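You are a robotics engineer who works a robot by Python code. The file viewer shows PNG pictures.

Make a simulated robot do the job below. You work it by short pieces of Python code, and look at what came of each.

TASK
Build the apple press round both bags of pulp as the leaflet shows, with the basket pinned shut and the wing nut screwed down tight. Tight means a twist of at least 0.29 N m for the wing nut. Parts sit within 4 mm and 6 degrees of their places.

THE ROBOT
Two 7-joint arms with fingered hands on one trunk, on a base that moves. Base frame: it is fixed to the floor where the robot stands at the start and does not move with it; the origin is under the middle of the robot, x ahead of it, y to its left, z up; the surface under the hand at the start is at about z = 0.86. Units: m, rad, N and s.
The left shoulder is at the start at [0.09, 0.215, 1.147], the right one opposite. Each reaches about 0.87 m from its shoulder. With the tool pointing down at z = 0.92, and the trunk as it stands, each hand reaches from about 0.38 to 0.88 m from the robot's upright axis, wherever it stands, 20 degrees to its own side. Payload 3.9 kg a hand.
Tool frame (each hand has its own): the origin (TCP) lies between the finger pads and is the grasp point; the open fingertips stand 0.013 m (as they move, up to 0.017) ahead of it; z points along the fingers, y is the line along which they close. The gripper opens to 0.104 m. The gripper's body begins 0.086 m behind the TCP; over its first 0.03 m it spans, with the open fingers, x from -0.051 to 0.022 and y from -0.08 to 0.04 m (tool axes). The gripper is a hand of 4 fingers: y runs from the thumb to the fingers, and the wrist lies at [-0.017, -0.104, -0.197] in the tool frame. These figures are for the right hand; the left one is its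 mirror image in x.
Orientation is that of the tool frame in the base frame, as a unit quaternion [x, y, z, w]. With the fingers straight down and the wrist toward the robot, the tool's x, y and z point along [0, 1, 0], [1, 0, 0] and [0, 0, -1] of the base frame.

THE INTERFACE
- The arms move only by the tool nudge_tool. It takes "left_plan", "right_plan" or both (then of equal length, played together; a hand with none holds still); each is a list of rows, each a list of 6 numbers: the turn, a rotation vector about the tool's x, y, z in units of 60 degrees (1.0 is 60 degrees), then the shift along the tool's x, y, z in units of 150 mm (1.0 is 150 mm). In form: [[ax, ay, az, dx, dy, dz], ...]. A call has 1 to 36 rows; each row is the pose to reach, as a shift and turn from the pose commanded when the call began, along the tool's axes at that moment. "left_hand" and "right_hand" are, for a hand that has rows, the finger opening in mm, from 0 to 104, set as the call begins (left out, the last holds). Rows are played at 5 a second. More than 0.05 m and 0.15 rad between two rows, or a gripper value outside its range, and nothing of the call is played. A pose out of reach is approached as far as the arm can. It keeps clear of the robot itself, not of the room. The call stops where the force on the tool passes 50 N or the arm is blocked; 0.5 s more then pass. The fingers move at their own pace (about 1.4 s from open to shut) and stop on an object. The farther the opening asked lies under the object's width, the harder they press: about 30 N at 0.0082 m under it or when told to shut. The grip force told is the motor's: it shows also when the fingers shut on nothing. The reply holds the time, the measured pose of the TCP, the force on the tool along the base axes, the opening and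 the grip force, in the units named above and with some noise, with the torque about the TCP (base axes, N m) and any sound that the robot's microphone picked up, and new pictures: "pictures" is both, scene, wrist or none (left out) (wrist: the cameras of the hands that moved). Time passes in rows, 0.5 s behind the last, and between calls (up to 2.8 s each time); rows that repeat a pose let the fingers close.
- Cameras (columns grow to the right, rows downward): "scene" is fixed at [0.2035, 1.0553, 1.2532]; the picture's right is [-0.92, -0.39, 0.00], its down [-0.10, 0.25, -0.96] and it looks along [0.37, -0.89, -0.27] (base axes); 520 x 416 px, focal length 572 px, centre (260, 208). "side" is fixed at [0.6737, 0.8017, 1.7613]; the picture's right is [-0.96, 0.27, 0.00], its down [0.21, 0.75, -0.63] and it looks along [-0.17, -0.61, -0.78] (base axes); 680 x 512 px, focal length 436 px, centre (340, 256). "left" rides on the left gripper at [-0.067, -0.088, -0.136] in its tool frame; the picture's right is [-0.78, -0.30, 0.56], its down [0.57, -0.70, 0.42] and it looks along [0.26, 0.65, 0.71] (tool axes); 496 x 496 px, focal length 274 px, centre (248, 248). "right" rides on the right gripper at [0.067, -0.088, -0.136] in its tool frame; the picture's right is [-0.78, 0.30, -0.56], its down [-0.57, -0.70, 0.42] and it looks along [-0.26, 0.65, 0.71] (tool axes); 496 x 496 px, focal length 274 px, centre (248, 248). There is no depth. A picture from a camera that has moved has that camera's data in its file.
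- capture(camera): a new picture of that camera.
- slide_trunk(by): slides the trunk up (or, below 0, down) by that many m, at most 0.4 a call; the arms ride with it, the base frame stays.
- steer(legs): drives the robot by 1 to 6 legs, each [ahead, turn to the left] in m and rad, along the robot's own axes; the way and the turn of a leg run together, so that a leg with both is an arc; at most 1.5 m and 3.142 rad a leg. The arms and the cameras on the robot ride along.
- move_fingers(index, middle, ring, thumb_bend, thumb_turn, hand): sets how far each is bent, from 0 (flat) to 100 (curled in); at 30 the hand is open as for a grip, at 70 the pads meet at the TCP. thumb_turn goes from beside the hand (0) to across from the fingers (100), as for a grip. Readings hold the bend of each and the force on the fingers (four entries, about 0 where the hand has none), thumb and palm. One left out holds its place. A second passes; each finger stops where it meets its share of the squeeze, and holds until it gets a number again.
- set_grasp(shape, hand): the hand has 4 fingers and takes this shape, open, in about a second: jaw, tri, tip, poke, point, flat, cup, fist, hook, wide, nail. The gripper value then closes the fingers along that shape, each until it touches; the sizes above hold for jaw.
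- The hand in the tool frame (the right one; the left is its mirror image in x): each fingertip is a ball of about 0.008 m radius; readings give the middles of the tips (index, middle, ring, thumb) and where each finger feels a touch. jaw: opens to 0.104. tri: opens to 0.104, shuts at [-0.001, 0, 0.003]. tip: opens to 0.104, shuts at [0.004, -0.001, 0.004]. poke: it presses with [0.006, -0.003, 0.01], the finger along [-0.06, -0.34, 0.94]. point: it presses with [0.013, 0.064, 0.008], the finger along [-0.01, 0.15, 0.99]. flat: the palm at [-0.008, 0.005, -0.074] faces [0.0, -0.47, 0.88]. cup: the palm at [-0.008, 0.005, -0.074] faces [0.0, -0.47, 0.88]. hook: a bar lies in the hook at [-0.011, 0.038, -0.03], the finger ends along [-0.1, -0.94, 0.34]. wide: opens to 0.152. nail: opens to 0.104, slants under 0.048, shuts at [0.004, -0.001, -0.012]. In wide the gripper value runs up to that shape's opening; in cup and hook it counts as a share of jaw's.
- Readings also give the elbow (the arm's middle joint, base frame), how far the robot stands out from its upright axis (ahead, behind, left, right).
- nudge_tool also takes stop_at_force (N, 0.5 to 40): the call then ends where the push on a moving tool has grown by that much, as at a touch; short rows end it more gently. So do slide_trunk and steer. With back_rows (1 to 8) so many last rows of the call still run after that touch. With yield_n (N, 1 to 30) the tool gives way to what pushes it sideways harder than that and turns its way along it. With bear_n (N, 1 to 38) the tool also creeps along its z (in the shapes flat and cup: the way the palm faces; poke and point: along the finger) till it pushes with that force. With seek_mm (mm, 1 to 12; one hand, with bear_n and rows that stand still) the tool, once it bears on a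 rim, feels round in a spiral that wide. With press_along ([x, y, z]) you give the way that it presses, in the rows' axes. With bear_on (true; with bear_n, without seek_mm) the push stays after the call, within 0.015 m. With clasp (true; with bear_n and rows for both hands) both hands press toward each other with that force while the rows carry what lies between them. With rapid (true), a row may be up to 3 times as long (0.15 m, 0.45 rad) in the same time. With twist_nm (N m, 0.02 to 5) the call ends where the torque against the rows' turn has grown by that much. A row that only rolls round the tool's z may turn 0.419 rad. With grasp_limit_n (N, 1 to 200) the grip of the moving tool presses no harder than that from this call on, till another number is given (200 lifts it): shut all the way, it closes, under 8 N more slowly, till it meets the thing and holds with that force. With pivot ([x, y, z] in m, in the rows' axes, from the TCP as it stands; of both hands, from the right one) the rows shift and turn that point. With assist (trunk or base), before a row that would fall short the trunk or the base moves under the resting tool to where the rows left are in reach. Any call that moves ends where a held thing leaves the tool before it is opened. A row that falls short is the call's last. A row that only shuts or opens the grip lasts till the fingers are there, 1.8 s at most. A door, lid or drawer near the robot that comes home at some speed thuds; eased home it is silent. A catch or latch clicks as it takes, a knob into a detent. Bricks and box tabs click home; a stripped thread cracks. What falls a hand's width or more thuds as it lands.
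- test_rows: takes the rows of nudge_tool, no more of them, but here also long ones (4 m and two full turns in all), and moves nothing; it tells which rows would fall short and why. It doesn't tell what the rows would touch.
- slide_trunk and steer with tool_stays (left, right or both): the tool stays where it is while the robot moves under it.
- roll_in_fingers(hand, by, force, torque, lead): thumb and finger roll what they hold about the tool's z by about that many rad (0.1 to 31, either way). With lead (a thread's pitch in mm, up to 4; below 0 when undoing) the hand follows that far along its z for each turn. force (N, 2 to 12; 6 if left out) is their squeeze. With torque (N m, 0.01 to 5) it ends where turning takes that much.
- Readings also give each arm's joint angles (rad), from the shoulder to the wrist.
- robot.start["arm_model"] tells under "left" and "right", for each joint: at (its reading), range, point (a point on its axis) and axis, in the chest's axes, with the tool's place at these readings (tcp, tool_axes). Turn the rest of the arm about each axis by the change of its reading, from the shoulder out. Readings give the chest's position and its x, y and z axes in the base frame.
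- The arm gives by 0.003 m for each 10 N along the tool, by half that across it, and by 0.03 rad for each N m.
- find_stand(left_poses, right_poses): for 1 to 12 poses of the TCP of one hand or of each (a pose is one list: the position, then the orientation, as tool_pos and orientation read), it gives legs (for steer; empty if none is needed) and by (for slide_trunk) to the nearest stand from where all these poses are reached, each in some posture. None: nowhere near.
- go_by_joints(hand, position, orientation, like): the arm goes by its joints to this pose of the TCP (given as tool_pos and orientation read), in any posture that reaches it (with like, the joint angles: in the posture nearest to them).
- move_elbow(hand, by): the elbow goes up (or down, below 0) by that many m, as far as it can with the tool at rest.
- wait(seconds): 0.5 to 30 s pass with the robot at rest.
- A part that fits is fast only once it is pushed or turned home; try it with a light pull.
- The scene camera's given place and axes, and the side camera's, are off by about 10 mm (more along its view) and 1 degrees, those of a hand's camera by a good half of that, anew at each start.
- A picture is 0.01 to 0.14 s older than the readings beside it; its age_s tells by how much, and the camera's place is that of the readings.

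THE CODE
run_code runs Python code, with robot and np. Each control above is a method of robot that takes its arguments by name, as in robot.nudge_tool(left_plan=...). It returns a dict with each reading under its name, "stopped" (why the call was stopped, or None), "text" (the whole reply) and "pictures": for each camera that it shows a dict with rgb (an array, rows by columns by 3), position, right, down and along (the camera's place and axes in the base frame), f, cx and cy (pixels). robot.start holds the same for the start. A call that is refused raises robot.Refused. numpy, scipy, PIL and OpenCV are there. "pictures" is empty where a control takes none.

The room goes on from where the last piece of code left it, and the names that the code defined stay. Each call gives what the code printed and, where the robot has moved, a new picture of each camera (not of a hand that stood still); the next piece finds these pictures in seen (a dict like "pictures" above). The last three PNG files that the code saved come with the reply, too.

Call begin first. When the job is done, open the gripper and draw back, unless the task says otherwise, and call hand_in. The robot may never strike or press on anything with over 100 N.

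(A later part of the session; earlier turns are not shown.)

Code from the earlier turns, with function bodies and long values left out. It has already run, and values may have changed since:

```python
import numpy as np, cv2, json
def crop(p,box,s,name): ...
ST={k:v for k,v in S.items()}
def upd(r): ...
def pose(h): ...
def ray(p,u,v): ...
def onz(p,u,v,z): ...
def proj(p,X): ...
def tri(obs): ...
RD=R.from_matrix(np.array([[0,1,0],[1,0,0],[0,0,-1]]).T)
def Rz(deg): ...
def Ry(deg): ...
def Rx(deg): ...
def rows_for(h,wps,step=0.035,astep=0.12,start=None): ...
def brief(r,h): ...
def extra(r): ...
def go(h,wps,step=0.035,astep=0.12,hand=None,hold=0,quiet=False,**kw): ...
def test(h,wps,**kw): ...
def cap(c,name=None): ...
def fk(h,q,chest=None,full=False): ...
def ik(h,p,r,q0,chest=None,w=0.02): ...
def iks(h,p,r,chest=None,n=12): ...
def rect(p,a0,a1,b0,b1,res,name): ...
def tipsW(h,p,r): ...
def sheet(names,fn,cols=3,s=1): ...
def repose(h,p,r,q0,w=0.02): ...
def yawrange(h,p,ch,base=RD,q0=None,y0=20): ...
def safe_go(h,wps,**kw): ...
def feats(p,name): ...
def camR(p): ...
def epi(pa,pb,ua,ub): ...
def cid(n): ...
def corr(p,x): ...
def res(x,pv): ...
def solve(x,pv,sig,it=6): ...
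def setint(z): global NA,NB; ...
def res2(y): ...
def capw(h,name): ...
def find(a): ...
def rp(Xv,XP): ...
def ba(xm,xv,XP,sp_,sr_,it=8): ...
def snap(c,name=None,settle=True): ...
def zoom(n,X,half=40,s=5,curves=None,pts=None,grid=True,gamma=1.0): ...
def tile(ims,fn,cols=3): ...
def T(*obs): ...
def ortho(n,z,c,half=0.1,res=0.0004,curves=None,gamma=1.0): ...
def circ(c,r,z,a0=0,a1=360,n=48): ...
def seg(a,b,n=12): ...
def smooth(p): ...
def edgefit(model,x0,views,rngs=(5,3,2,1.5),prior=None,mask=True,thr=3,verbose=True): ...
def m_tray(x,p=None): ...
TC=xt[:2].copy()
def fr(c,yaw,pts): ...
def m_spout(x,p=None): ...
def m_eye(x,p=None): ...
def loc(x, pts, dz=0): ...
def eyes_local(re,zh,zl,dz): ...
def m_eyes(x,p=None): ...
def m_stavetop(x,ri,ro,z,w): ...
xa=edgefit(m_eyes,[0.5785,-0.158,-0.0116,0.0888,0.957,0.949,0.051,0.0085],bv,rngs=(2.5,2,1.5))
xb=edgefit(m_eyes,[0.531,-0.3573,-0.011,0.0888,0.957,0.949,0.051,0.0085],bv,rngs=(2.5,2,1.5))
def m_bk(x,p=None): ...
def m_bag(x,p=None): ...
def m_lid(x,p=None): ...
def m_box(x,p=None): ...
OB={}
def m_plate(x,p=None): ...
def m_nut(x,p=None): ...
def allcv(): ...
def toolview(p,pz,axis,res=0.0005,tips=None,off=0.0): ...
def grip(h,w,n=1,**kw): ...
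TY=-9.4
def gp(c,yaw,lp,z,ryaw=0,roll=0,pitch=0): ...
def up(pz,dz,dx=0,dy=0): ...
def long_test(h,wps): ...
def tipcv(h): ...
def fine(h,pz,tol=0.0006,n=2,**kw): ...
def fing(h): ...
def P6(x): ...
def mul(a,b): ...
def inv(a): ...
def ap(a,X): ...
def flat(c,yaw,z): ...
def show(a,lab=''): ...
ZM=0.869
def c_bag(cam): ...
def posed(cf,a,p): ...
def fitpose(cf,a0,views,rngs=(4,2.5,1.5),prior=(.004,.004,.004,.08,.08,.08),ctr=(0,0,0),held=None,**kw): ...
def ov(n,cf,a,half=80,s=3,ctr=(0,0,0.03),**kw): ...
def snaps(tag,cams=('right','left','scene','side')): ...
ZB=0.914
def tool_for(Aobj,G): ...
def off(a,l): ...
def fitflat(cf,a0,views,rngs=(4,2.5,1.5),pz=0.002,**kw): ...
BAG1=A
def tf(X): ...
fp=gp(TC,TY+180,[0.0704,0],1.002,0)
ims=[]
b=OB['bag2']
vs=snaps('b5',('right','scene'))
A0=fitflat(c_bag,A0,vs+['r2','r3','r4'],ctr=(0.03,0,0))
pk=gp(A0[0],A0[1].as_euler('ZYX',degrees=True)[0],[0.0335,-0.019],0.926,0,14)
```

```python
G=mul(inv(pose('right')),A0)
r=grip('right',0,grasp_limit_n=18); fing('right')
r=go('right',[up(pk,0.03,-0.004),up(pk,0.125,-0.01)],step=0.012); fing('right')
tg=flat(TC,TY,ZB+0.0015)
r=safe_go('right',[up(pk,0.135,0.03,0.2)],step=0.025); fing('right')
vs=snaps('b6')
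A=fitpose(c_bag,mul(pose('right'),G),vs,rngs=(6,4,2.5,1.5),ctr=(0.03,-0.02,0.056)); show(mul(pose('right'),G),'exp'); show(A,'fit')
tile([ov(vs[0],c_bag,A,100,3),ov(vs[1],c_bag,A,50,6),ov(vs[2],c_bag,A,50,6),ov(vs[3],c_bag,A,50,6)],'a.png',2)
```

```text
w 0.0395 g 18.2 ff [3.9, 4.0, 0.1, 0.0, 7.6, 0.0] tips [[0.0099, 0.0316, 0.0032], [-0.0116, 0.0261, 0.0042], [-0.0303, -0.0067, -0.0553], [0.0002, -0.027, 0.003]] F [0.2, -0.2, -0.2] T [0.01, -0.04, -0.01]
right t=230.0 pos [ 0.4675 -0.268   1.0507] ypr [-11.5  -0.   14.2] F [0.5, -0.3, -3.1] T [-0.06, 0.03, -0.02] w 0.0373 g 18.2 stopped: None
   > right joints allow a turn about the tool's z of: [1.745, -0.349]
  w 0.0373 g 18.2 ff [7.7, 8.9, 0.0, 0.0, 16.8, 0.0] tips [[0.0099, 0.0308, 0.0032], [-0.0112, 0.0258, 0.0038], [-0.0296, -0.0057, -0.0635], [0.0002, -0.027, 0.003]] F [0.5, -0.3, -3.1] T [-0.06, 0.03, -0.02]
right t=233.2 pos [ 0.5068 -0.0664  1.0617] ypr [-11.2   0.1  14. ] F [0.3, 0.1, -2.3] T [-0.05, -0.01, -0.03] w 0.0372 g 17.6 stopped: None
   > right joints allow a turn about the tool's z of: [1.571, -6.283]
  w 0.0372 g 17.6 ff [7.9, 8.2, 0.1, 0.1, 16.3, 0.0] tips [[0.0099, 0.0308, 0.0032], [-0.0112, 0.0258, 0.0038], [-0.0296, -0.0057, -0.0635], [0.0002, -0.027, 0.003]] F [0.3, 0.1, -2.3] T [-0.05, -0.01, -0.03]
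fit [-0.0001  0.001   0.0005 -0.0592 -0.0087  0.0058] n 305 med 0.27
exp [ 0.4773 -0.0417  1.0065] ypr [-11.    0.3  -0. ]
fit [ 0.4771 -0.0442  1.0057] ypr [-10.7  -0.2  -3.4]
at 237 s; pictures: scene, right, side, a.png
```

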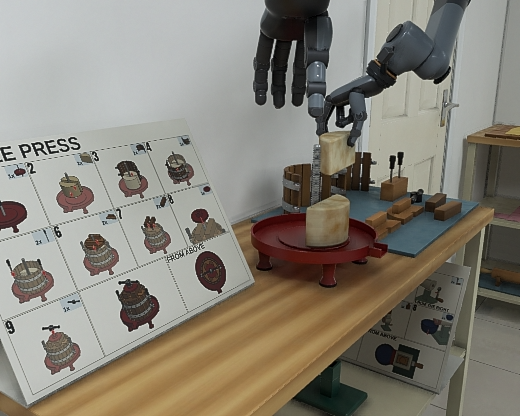

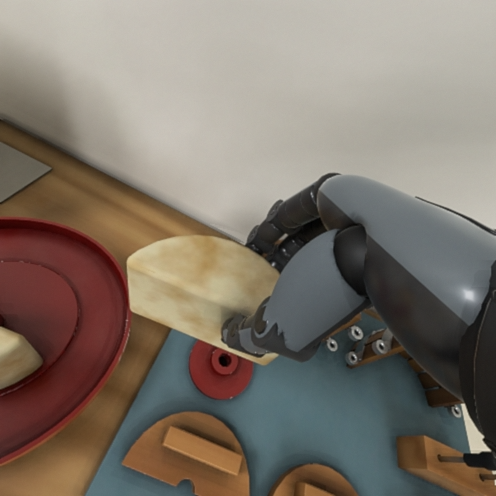

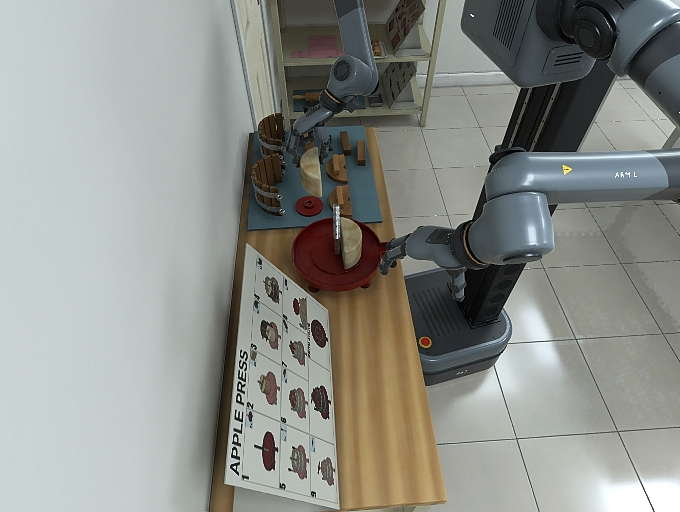

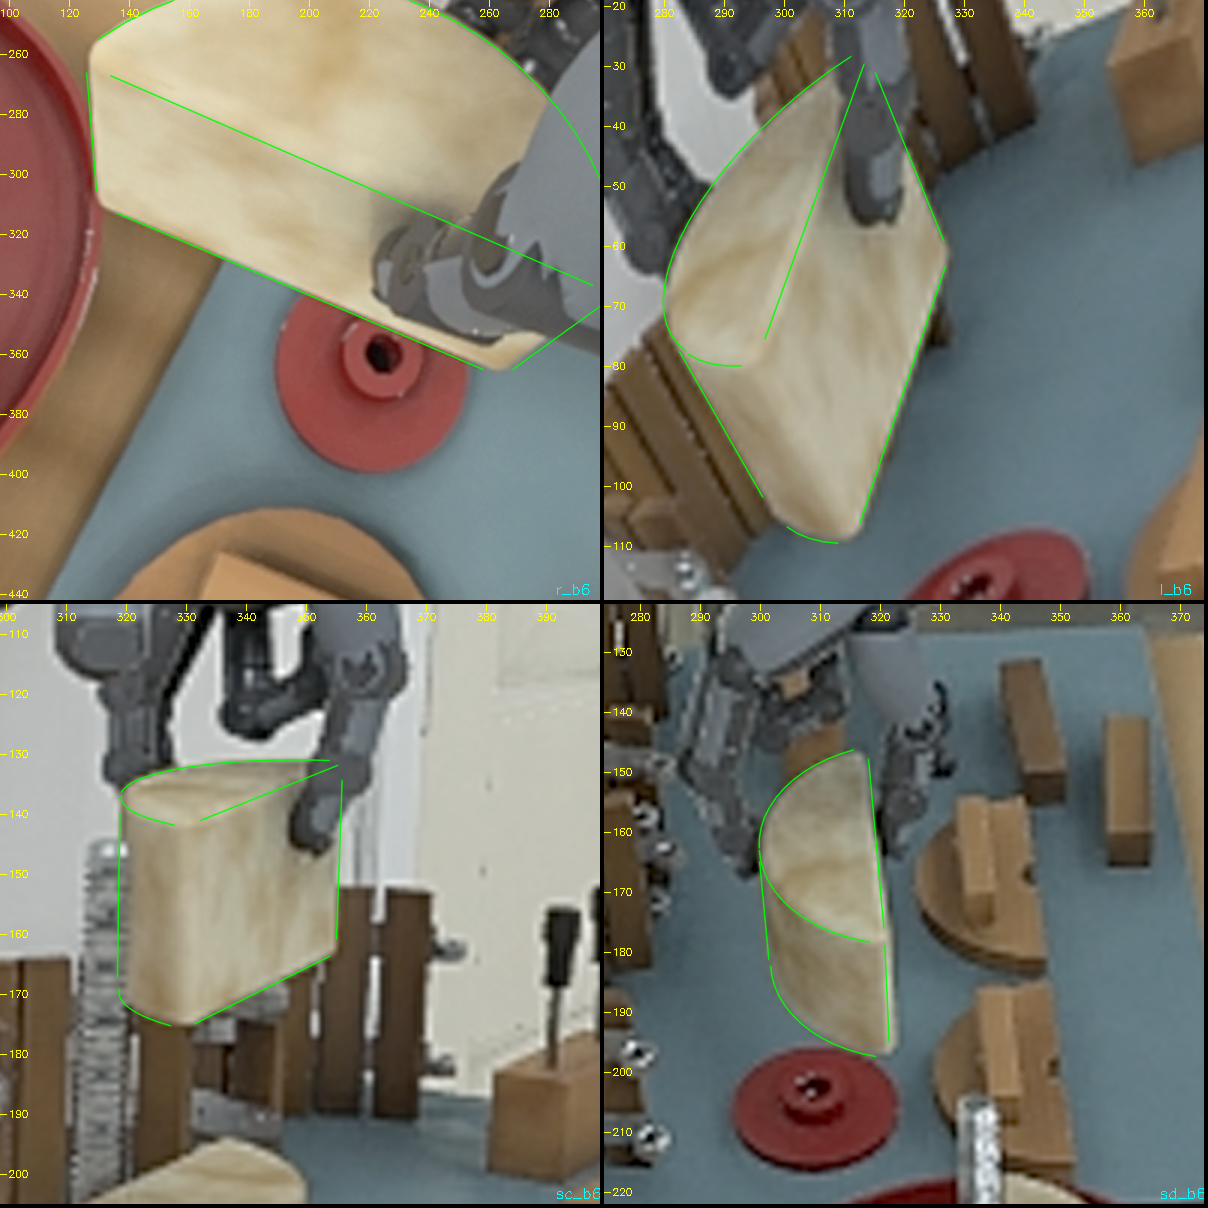

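```python
G=mul(inv(pose('right')),A)
t1=tool_for(tg,G); print('spindle in tool',ap(inv(t1),np.array([[*TC,z] for z in (0.97,1.0,1.04,1.079)])))
r=safe_go('right',[tool_for(off(tg,[0.025,-0.04,0.06]),G),tool_for(off(tg,[0.02,-0.008,0.035]),G),tool_for(off(tg,[0.005,-0.003,0.015]),G)],step=0.015); fing('right')
vs=snaps('b7')
A=fitpose(c_bag,mul(pose('right'),G),vs,ctr=(0.03,-0.02,0.056)); show(mul(inv(tg),A),'rel')
tile([ov(vs[0],c_bag,A,100,3),ov(vs[1],c_bag,A,50,6),ov(vs[2],c_bag,A,50,6),ov(vs[3],c_bag,A,50,6)],'a.png',2)
```

```text
spindle in tool [[ 0.0182 -0.0335  0.006 ]
 [ 0.0272 -0.0337 -0.0226]
 [ 0.0392 -0.0339 -0.0608]
 [ 0.0509 -0.0341 -0.098 ]]
right t=243.0 pos [0.5265 0.095  0.9837] ypr [-10.1   0.2  17.5] F [0.2, 0.2, -3.5] T [-0.03, 0.02, 0.04] w 0.0371 g 17.6 stopped: None
   > right joints allow a turn about the tool's z of: [1.745, -2.443]
  w 0.0371 g 17.6 ff [7.9, 8.9, 0.1, 0.0, 17.0, 0.0] tips [[0.0099, 0.0308, 0.0032], [-0.0112, 0.0258, 0.0038], [-0.0296, -0.0057, -0.0635], [0.0002, -0.027, 0.003]] F [0.2, 0.2, -3.5] T [-0.03, 0.02, 0.04]
fit [-0.0002 -0.0003  0.0012 -0.0252 -0.0006 -0.0073] n 292 med 0.28
rel [ 0.0054 -0.0038  0.0143] ypr [-0.6 -0.  -1.4]
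at 247 s; pictures: scene, right, side, a.png
```

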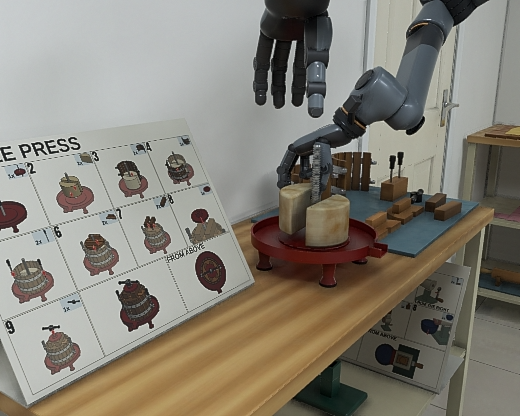

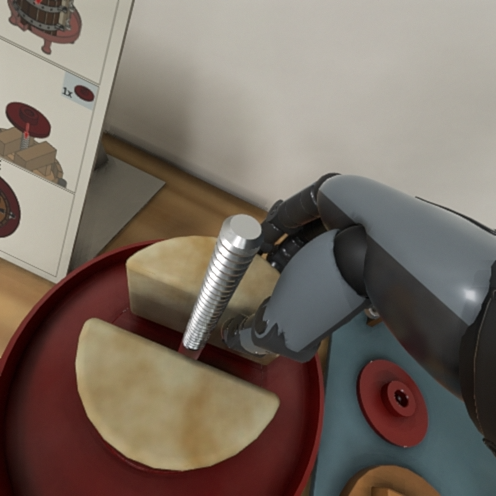

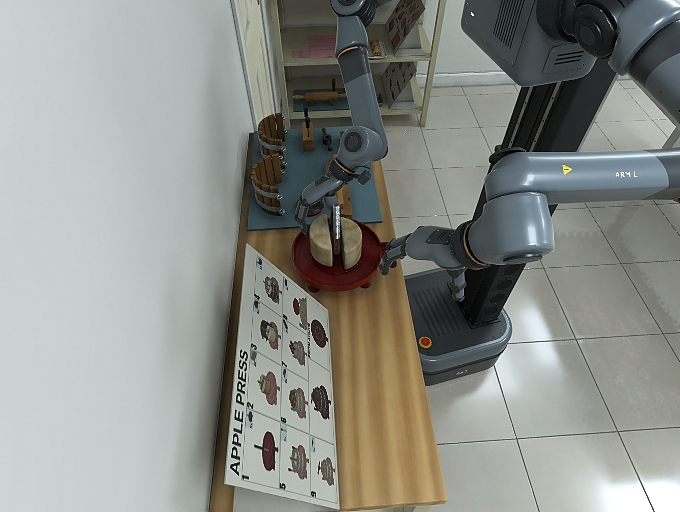

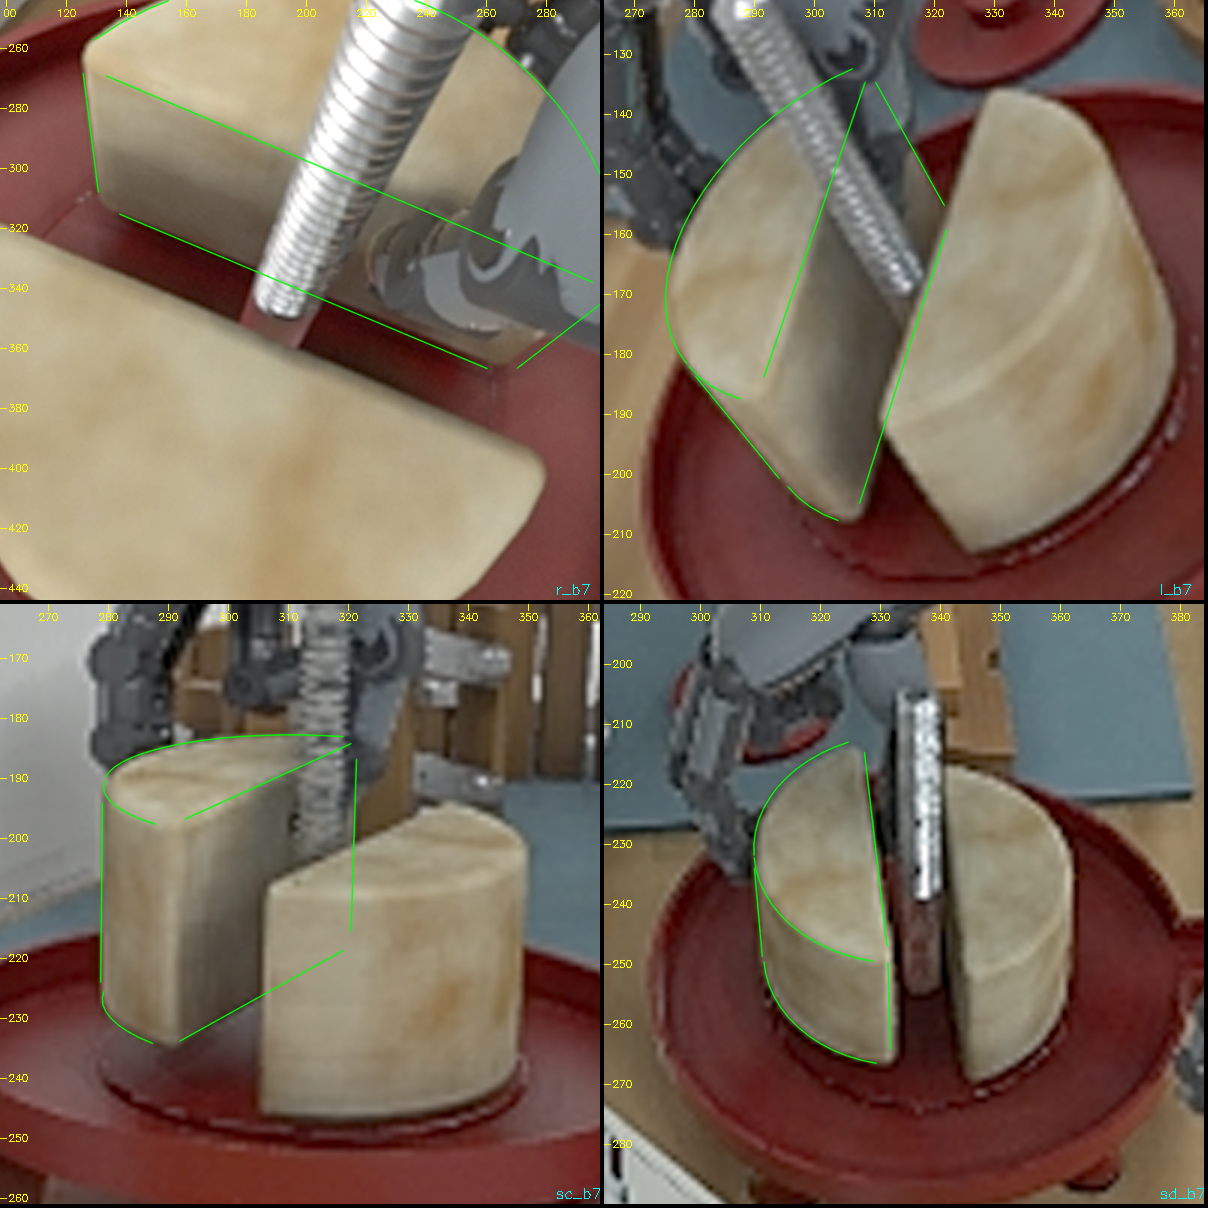

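```python
G=mul(inv(pose('right')),A)
r=go('right',[tool_for(off(tg,[0.001,0,0.004]),G)],step=0.004)
r=go('right',[tool_for(off(tg,[0.001,0,-0.004]),G)],step=0.001,stop_at_force=3.5)
show(mul(inv(tg),mul(pose('right'),G)),'rel'); print(ST['right_bend'])
r=grip('right',50,n=3); brief(r,'right'); fing('right')
P,Q=pose('right')
r=go('right',[(P+Rz(TY).apply([0,-0.002,0.01]),Q),(P+Rz(TY).apply([0,-0.01,0.04]),Q),(P+Rz(TY).apply([-0.01,-0.05,0.09]),Q)],step=0.007)
vs=snaps('b8')
A=fitflat(c_bag,tg,vs,ctr=(0.03,0,0)); show(mul(inv(tg),A),'rel'); BAG2=A
A1=fitflat(c_bag,BAG1,vs,ctr=(0.03,0,0)); show(mul(inv(BAG1),A1),'bag1 moved')
tile([ov(vs[0],c_bag,A,100,3),ov(vs[1],c_bag,A,50,6),ov(vs[2],c_bag,A,50,6),ov(vs[3],c_bag,A,50,6)],'a.png',2)
```

```text
right t=249.9 pos [0.5221 0.0986 0.9732] ypr [-9.6  0.4 18.4] F [0.0, 0.3, -2.9] T [-0.06, 0.03, -0.04] w 0.0372 g 18.4 stopped: None
   > right joints allow a turn about the tool's z of: [1.745, -2.269]
right t=252.3 pos [0.5233 0.0978 0.9693] ypr [-9.6  0.2 19. ] F [0.1, -0.2, -2.2] T [-0.04, 0.03, 0.0] w 0.0362 g 17.5 stopped: stopped in row 7 (right hand): the force on the tool changed by as much as was asked; the commanded pose now lies on the row's line, as far along as the tool got
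   > right joints allow a turn about the tool's z of: [1.745, -2.269]
   > stopped in row 7 (right hand): the force on the tool changed by as much as was asked; the commanded pose now lies on the row's line, as far along as the tool got
rel [ 0.0015 -0.0006  0.0004] ypr [-0.1 -0.1  0.1]
[53.0, 57.0, 100.0, 57.0, 100.0]
right t=254.3 pos [0.5237 0.0974 0.9691] ypr [-9.6  0.4 19. ] F [0.9, -0.2, -0.3] T [-0.01, 0.04, -0.01] w 0.0497 g 0.2 stopped: None
  w 0.0497 g 0.2 ff [0.1, 0.0, 0.1, 0.0, 0.9, 0.1] tips [[0.0102, 0.0337, 0.005], [-0.0113, 0.0339, 0.0035], [-0.0302, -0.0074, -0.0543], [-0.0001, -0.0319, 0.0027]] F [0.9, -0.2, -0.3] T [-0.01, 0.04, -0.01]
right t=258.6 pos [0.5055 0.0493 1.0586] ypr [-9.6  0.2 19. ] F [0.1, -0.1, 0.6] T [-0.01, 0.01, -0.02] w 0.0508 g 0.1 stopped: None
   > right joints allow a turn about the tool's z of: [1.745, -6.283]
fit [ 0.0014  0.     -0.     -0.     -0.      0.0049] n 315 med 0.25
rel [ 0.0014 -0.0001 -0.    ] ypr [ 0.3 -0.  -0. ]
fit [-0.0004  0.0008 -0.0007  0.      0.     -0.0041] n 336 med 0.26
bag1 moved [-0.0003  0.0009 -0.0007] ypr [-0.2  0.   0. ]
at 263 s; pictures: scene, right, side, a.png
```

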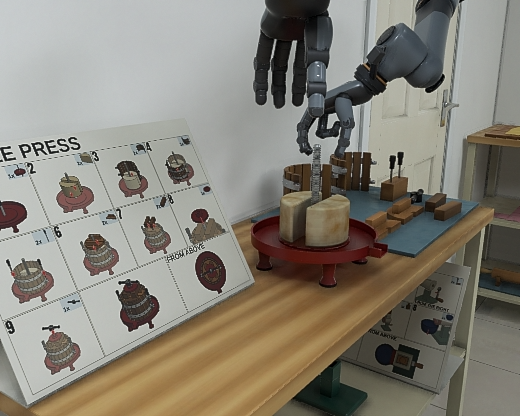

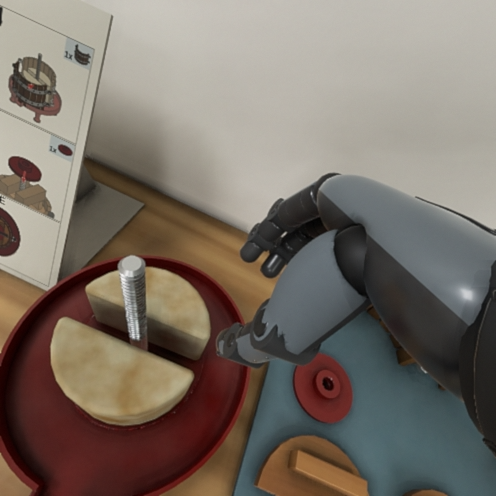

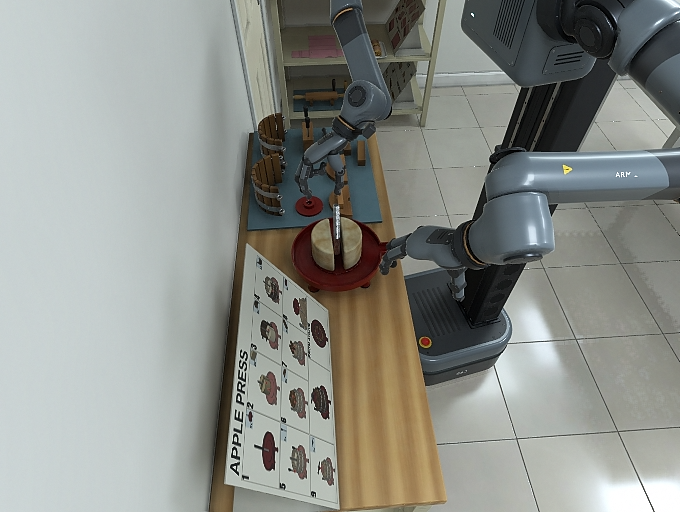

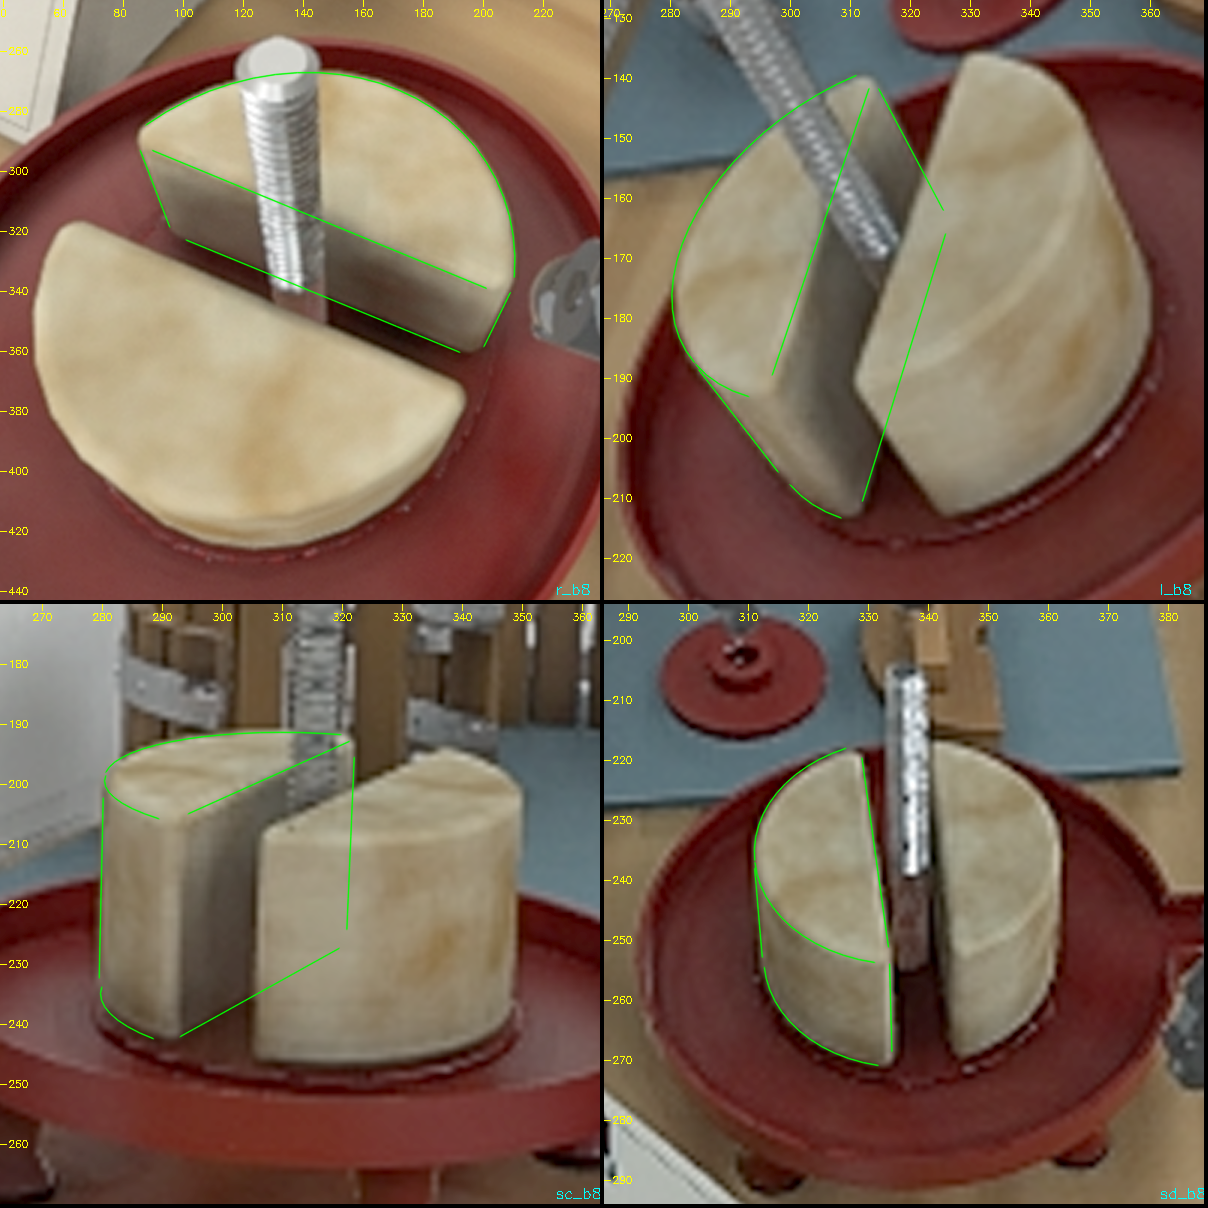

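```python
HB=0.1045
def c_basket(cam):
    out=[]
    for y,z in ((0.089,0.0892),(0.089,0.036),(-0.089,0.0797),(-0.089,0.0265)):
        out.append(circ([0,y],0.0082,z-0.0005,n=20))
    for i in range(8):
        Q=Rz(-90+22.5*(i+.5)); cl=Q.inv().apply(cam)
        for r_ in (0.0661,0.0747): out.append(Q.apply(seg([r_,-.009,HB],[r_,.009,HB],5)))
        out.append(Q.apply(seg([0.0661,-.009,0.0005],[0.0661,.009,0.0005],5)) if cl[0]<0.0661-0.05 else None)
        out.append(Q.apply(seg([0.0747,-.009,0.0005],[0.0747,.009,0.0005],5)) if cl[0]>0.0747+0.05 else None)
    for s in(-1,1):
        Q=Rz(s*78.75); cl=Q.inv().apply(cam)
        out.append(Q.apply(seg([0.0661,s*.0118,0.005],[0.0661,s*.0118,HB-.005],14)) if cl[0]<0.06 or s*cl[1]>0.02 else None)
        out.append(Q.apply(seg([0.0747,s*.0118,0.005],[0.0747,s*.0118,HB-.005],14)) if cl[0]>0.08 or s*cl[1]>0.02 else None)
    return out
BA0=flat(xa[:2],xa[2]*1000,0.8698); BB0=flat(xb[:2],xb[2]*1000,0.8698)
def yawof(a): return a[1].as_euler('ZYX',degrees=True)[0]
pk=gp(BA0[0],yawof(BA0),[0.0685,0],0.960)
r=safe_go('right',[([0.55,-0.08,1.07],Rz(-10)*RD),up(pk,0.05,-0.02),up(pk,0.04)],hand=24,step=0.02,stop_at_force=5); fing('right'); print(ST['right_joint angles'])
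vs=snaps('k1')
A=fitflat(c_basket,BA0,vs[:1],rngs=(3,2,1.5),ctr=(0.04,0,0)); show(mul(inv(BA0),A),'rel')
tile([ov(vs[0],c_basket,A,140,3,ctr=(0.04,0,.07),pts=tipcv('right')),ov(vs[3],c_basket,A,60,7,ctr=(0.04,0,.1))],'a.png',2)
```

```text
right t=277.4 pos [ 0.646  -0.1683  1.0006] ypr [-10.7   0.2   0.1] F [0.4, -0.4, -0.2] T [0.0, -0.02, 0.0] w 0.0237 g 0.0 stopped: None
   > right joints allow a turn about the tool's z of: [1.396, -1.571]
  w 0.0237 g 0.0 ff [0.0, 0.1, 0.1, 0.0, 0.1, 0.0] tips [[0.009, 0.0201, 0.004], [-0.0108, 0.0201, 0.0036], [-0.0302, -0.0074, -0.0543], [0.0, -0.0213, 0.0028]] F [0.4, -0.4, -0.2] T [0.0, -0.02, 0.0]
[1.208, 0.787, -1.923, 1.447, 0.513, -0.74, 1.885]
fit [ 0.0013 -0.0004  0.0001 -0.      0.     -0.0027] n 168 med 0.3
rel [ 0.0013 -0.0003  0.0001] ypr [-0.2  0.  -0. ]
at 281 s; pictures: scene, right, side, a.png
```

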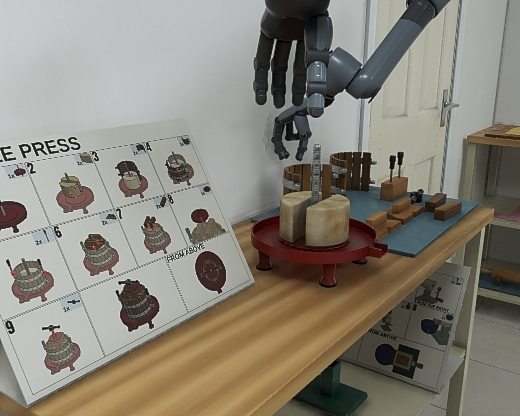

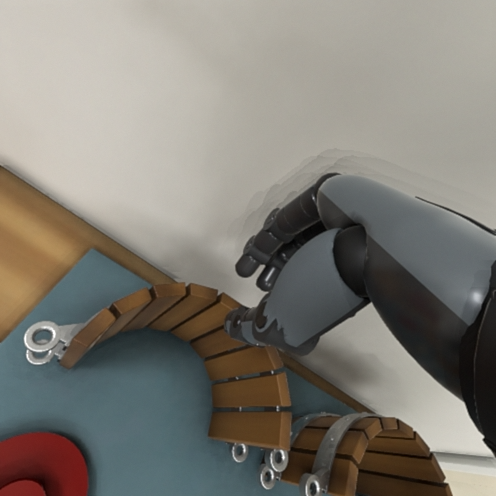

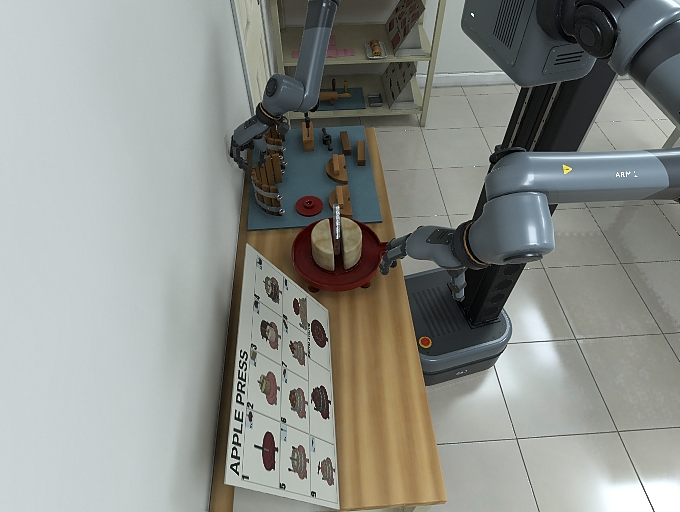

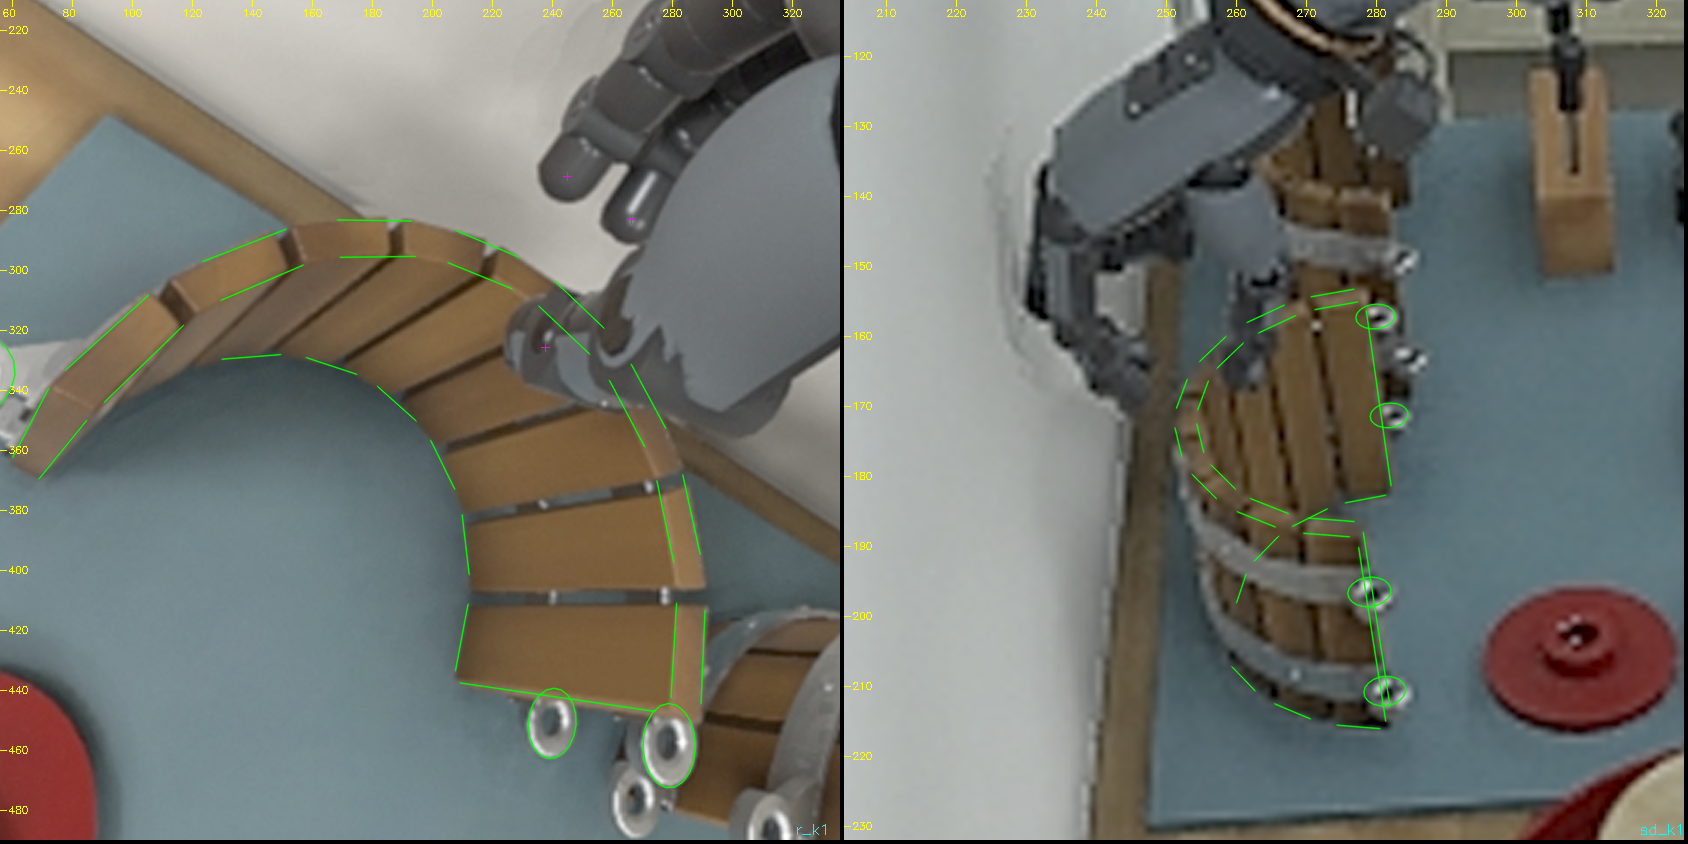

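```python
pk=gp(A[0],yawof(A),[0.0695,0],0.960)
r=go('right',[up(pk,0.025),pk],step=0.006,stop_at_force=3); fing('right'); print(pose('right')[0]-pk[0])
if not r['stopped']:
    G=mul(inv(pose('right')),A)
    r=grip('right',0,n=6,grasp_limit_n=24); fing('right')
    r=go('right',[up(pk,0.02,-0.002)],step=0.005); fing('right')
    vs=snaps('k2')
    A=fitpose(c_basket,mul(pose('right'),G),vs[:3],rngs=(8,5,3,1.5),ctr=(0.07,0,0.088),prior=(.003,.003,.003,.15,.15,.15)); show(mul(pose('right'),G),'exp'); show(A,'fit')
    tile([ov(vs[0],c_basket,A,140,3,ctr=(0.04,0,.07)),ov(vs[1],c_basket,A,50,8,ctr=(0.04,0,.05))],'a.png',2)
```

```text
right t=284.9 pos [ 0.648  -0.171   0.9874] ypr [-11.3  -0.1   0.2] F [-0.4, 0.5, 0.6] T [-0.04, -0.03, -0.03] w 0.0228 g 0.0 stopped: stopped in row 4 (right hand): the force on the tool changed by as much as was asked; the commanded pose now lies on the row's line, as far along as the tool got
   > right joints allow a turn about the tool's z of: [1.396, -1.571]
   > stopped in row 4 (right hand): the force on the tool changed by as much as was asked; the commanded pose now lies on the row's line, as far along as the tool got
  w 0.0228 g 0.0 ff [0.1, 0.6, 0.1, 0.1, 0.1, 0.1] tips [[0.009, 0.0201, 0.004], [-0.0108, 0.0201, 0.0036], [-0.0302, -0.0074, -0.0543], [0.0, -0.0213, 0.0028]] F [-0.4, 0.5, 0.6] T [-0.04, -0.03, -0.03]
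[-0.0003  0.0013  0.0274]
at 285 s; pictures: scene, right, side
```

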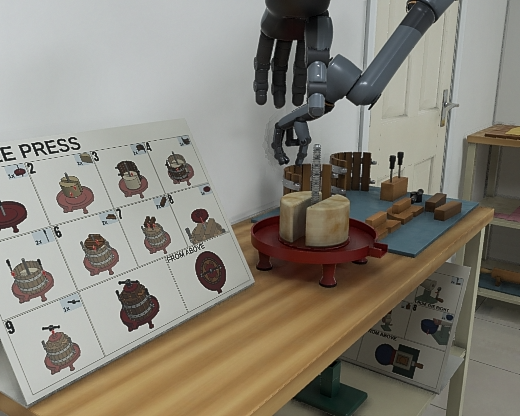

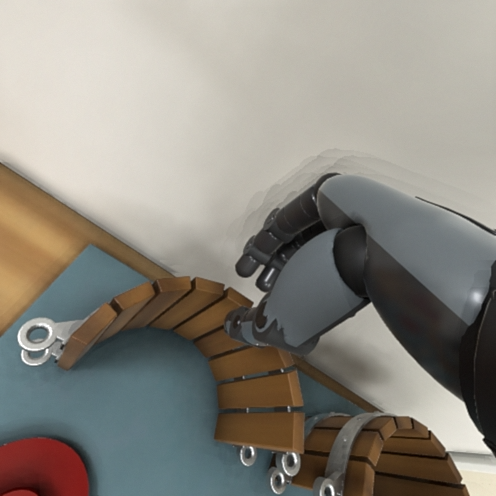

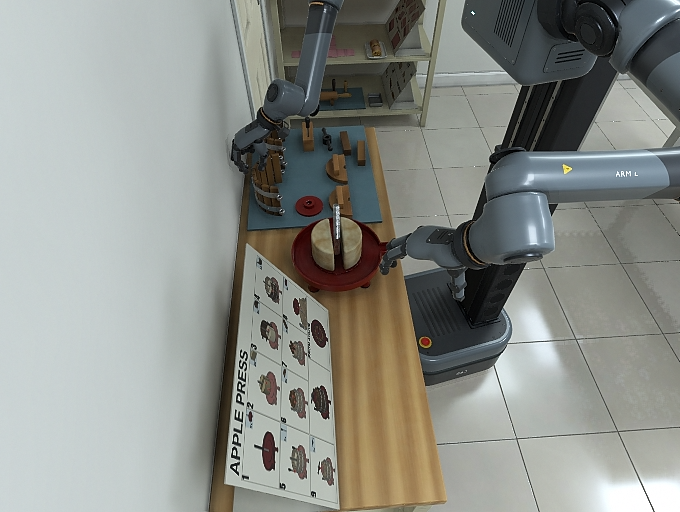

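```python
print(ST.get('right_touch'))
pk=gp(A[0],yawof(A),[0.0668,0],0.960)
r=go('right',[up(pk,0.027)],step=0.006); fing('right')
r=go('right',[pk],step=0.005,stop_at_force=3); fing('right'); print(pose('right')[0]-pk[0],r.get('right_touch'))
```

```text
[None, [-0.0101, 0.0567, -0.0311], None, None]
right t=288.0 pos [ 0.648 -0.174  0.987] ypr [-11.3   0.2  -0. ] F [-0.4, 0.7, 0.5] T [-0.01, -0.05, -0.01] w 0.0239 g 0.0 stopped: None
   > right joints allow a turn about the tool's z of: [1.396, -1.571]
  w 0.0239 g 0.0 ff [0.1, 0.9, 0.0, 0.0, 0.1, 0.0] tips [[0.009, 0.0201, 0.004], [-0.0108, 0.0201, 0.0036], [-0.0302, -0.0074, -0.0543], [0.0, -0.0213, 0.0028]] F [-0.4, 0.7, 0.5] T [-0.01, -0.05, -0.01]
right t=290.1 pos [ 0.6439 -0.1708  0.9591] ypr [-11.3   0.2   0.1] F [0.4, -0.6, 0.8] T [0.0, 0.02, -0.01] w 0.0239 g 0.1 stopped: None
   > right joints allow a turn about the tool's z of: [1.222, -1.396]
  w 0.0239 g 0.1 ff [0.0, 0.1, 0.0, 0.1, 0.0, 0.1] tips [[0.009, 0.0201, 0.004], [-0.0108, 0.0201, 0.0036], [-0.0302, -0.0074, -0.0543], [0.0, -0.0213, 0.0028]] F [0.4, -0.6, 0.8] T [0.0, 0.02, -0.01]
[-0.0018  0.001  -0.0009] None
at 291 s; pictures: scene, right, side
```

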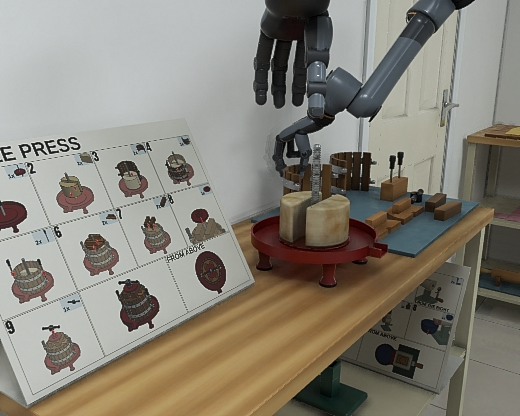

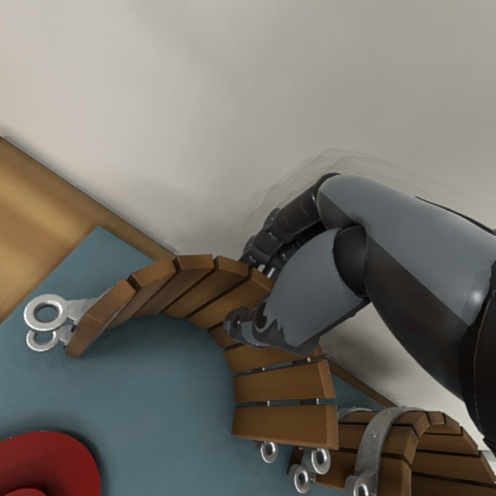

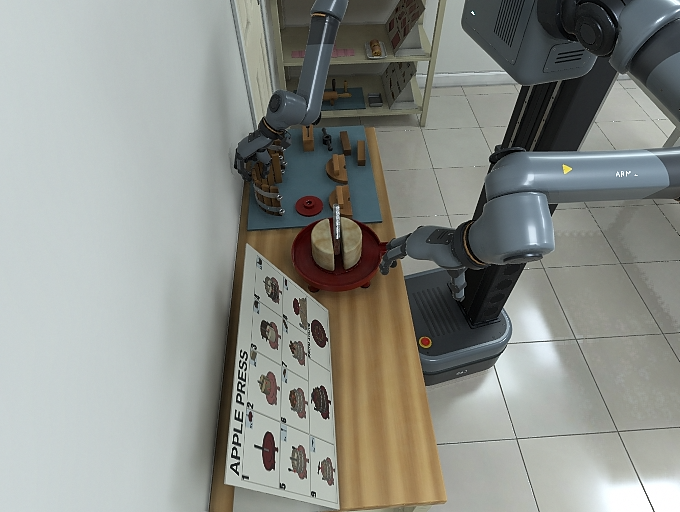

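```python
G=mul(inv(pose('right')),A); pk=pose('right')
r=grip('right',0,n=8,grasp_limit_n=24); fing('right'); print(r.get('right_touch'))
r=go('right',[up(pk,0.02,-0.003)],step=0.005); fing('right')
vs=snaps('k2')
A=fitpose(c_basket,mul(pose('right'),G),vs[:3],rngs=(8,5,3,1.5),ctr=(0.07,0,0.088),prior=(.003,.003,.003,.15,.15,.15)); show(mul(pose('right'),G),'exp'); show(A,'fit')
tile([ov(vs[0],c_basket,A,140,3,ctr=(0.04,0,.07)),ov(vs[1],c_basket,A,50,8,ctr=(0.04,0,.05))],'a.png',2)
```

```text
w 0.01 g 24.1 ff [10.2, 9.6, 0.1, 0.0, 20.0, 0.0] tips [[0.0078, 0.0165, 0.0034], [-0.0109, 0.016, 0.0037], [-0.0302, -0.005, -0.0638], [0.0003, -0.0061, 0.0026]] F [0.5, -0.8, 0.3] T [-0.04, -0.06, -0.01]
[[0.0083, 0.0107, 0.0033], [-0.0103, 0.0106, 0.0035], None, [-0.0003, -0.0005, 0.0013]]
right t=297.9 pos [ 0.6407 -0.1694  0.98  ] ypr [-11.4   0.2   0.1] F [0.3, -0.1, -1.5] T [-0.01, -0.07, -0.01] w 0.01 g 24.4 stopped: None
   > right joints allow a turn about the tool's z of: [1.396, -1.571]
  w 0.01 g 24.4 ff [10.4, 9.7, 0.0, 0.0, 20.1, 0.1] tips [[0.0078, 0.0165, 0.0034], [-0.0109, 0.016, 0.0037], [-0.0302, -0.005, -0.0638], [0.0003, -0.0061, 0.0026]] F [0.3, -0.1, -1.5] T [-0.01, -0.07, -0.01]
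fit [-0.0033  0.0001  0.0005 -0.0044 -0.0315 -0.0378] n 634 med 0.34
exp [ 0.5774 -0.1579  0.8907] ypr [-11.4   0.   -0. ]
fit [ 0.5774 -0.1555  0.889 ] ypr [-13.6  -1.8  -0.2]
at 302 s; pictures: scene, right, side, a.png
```

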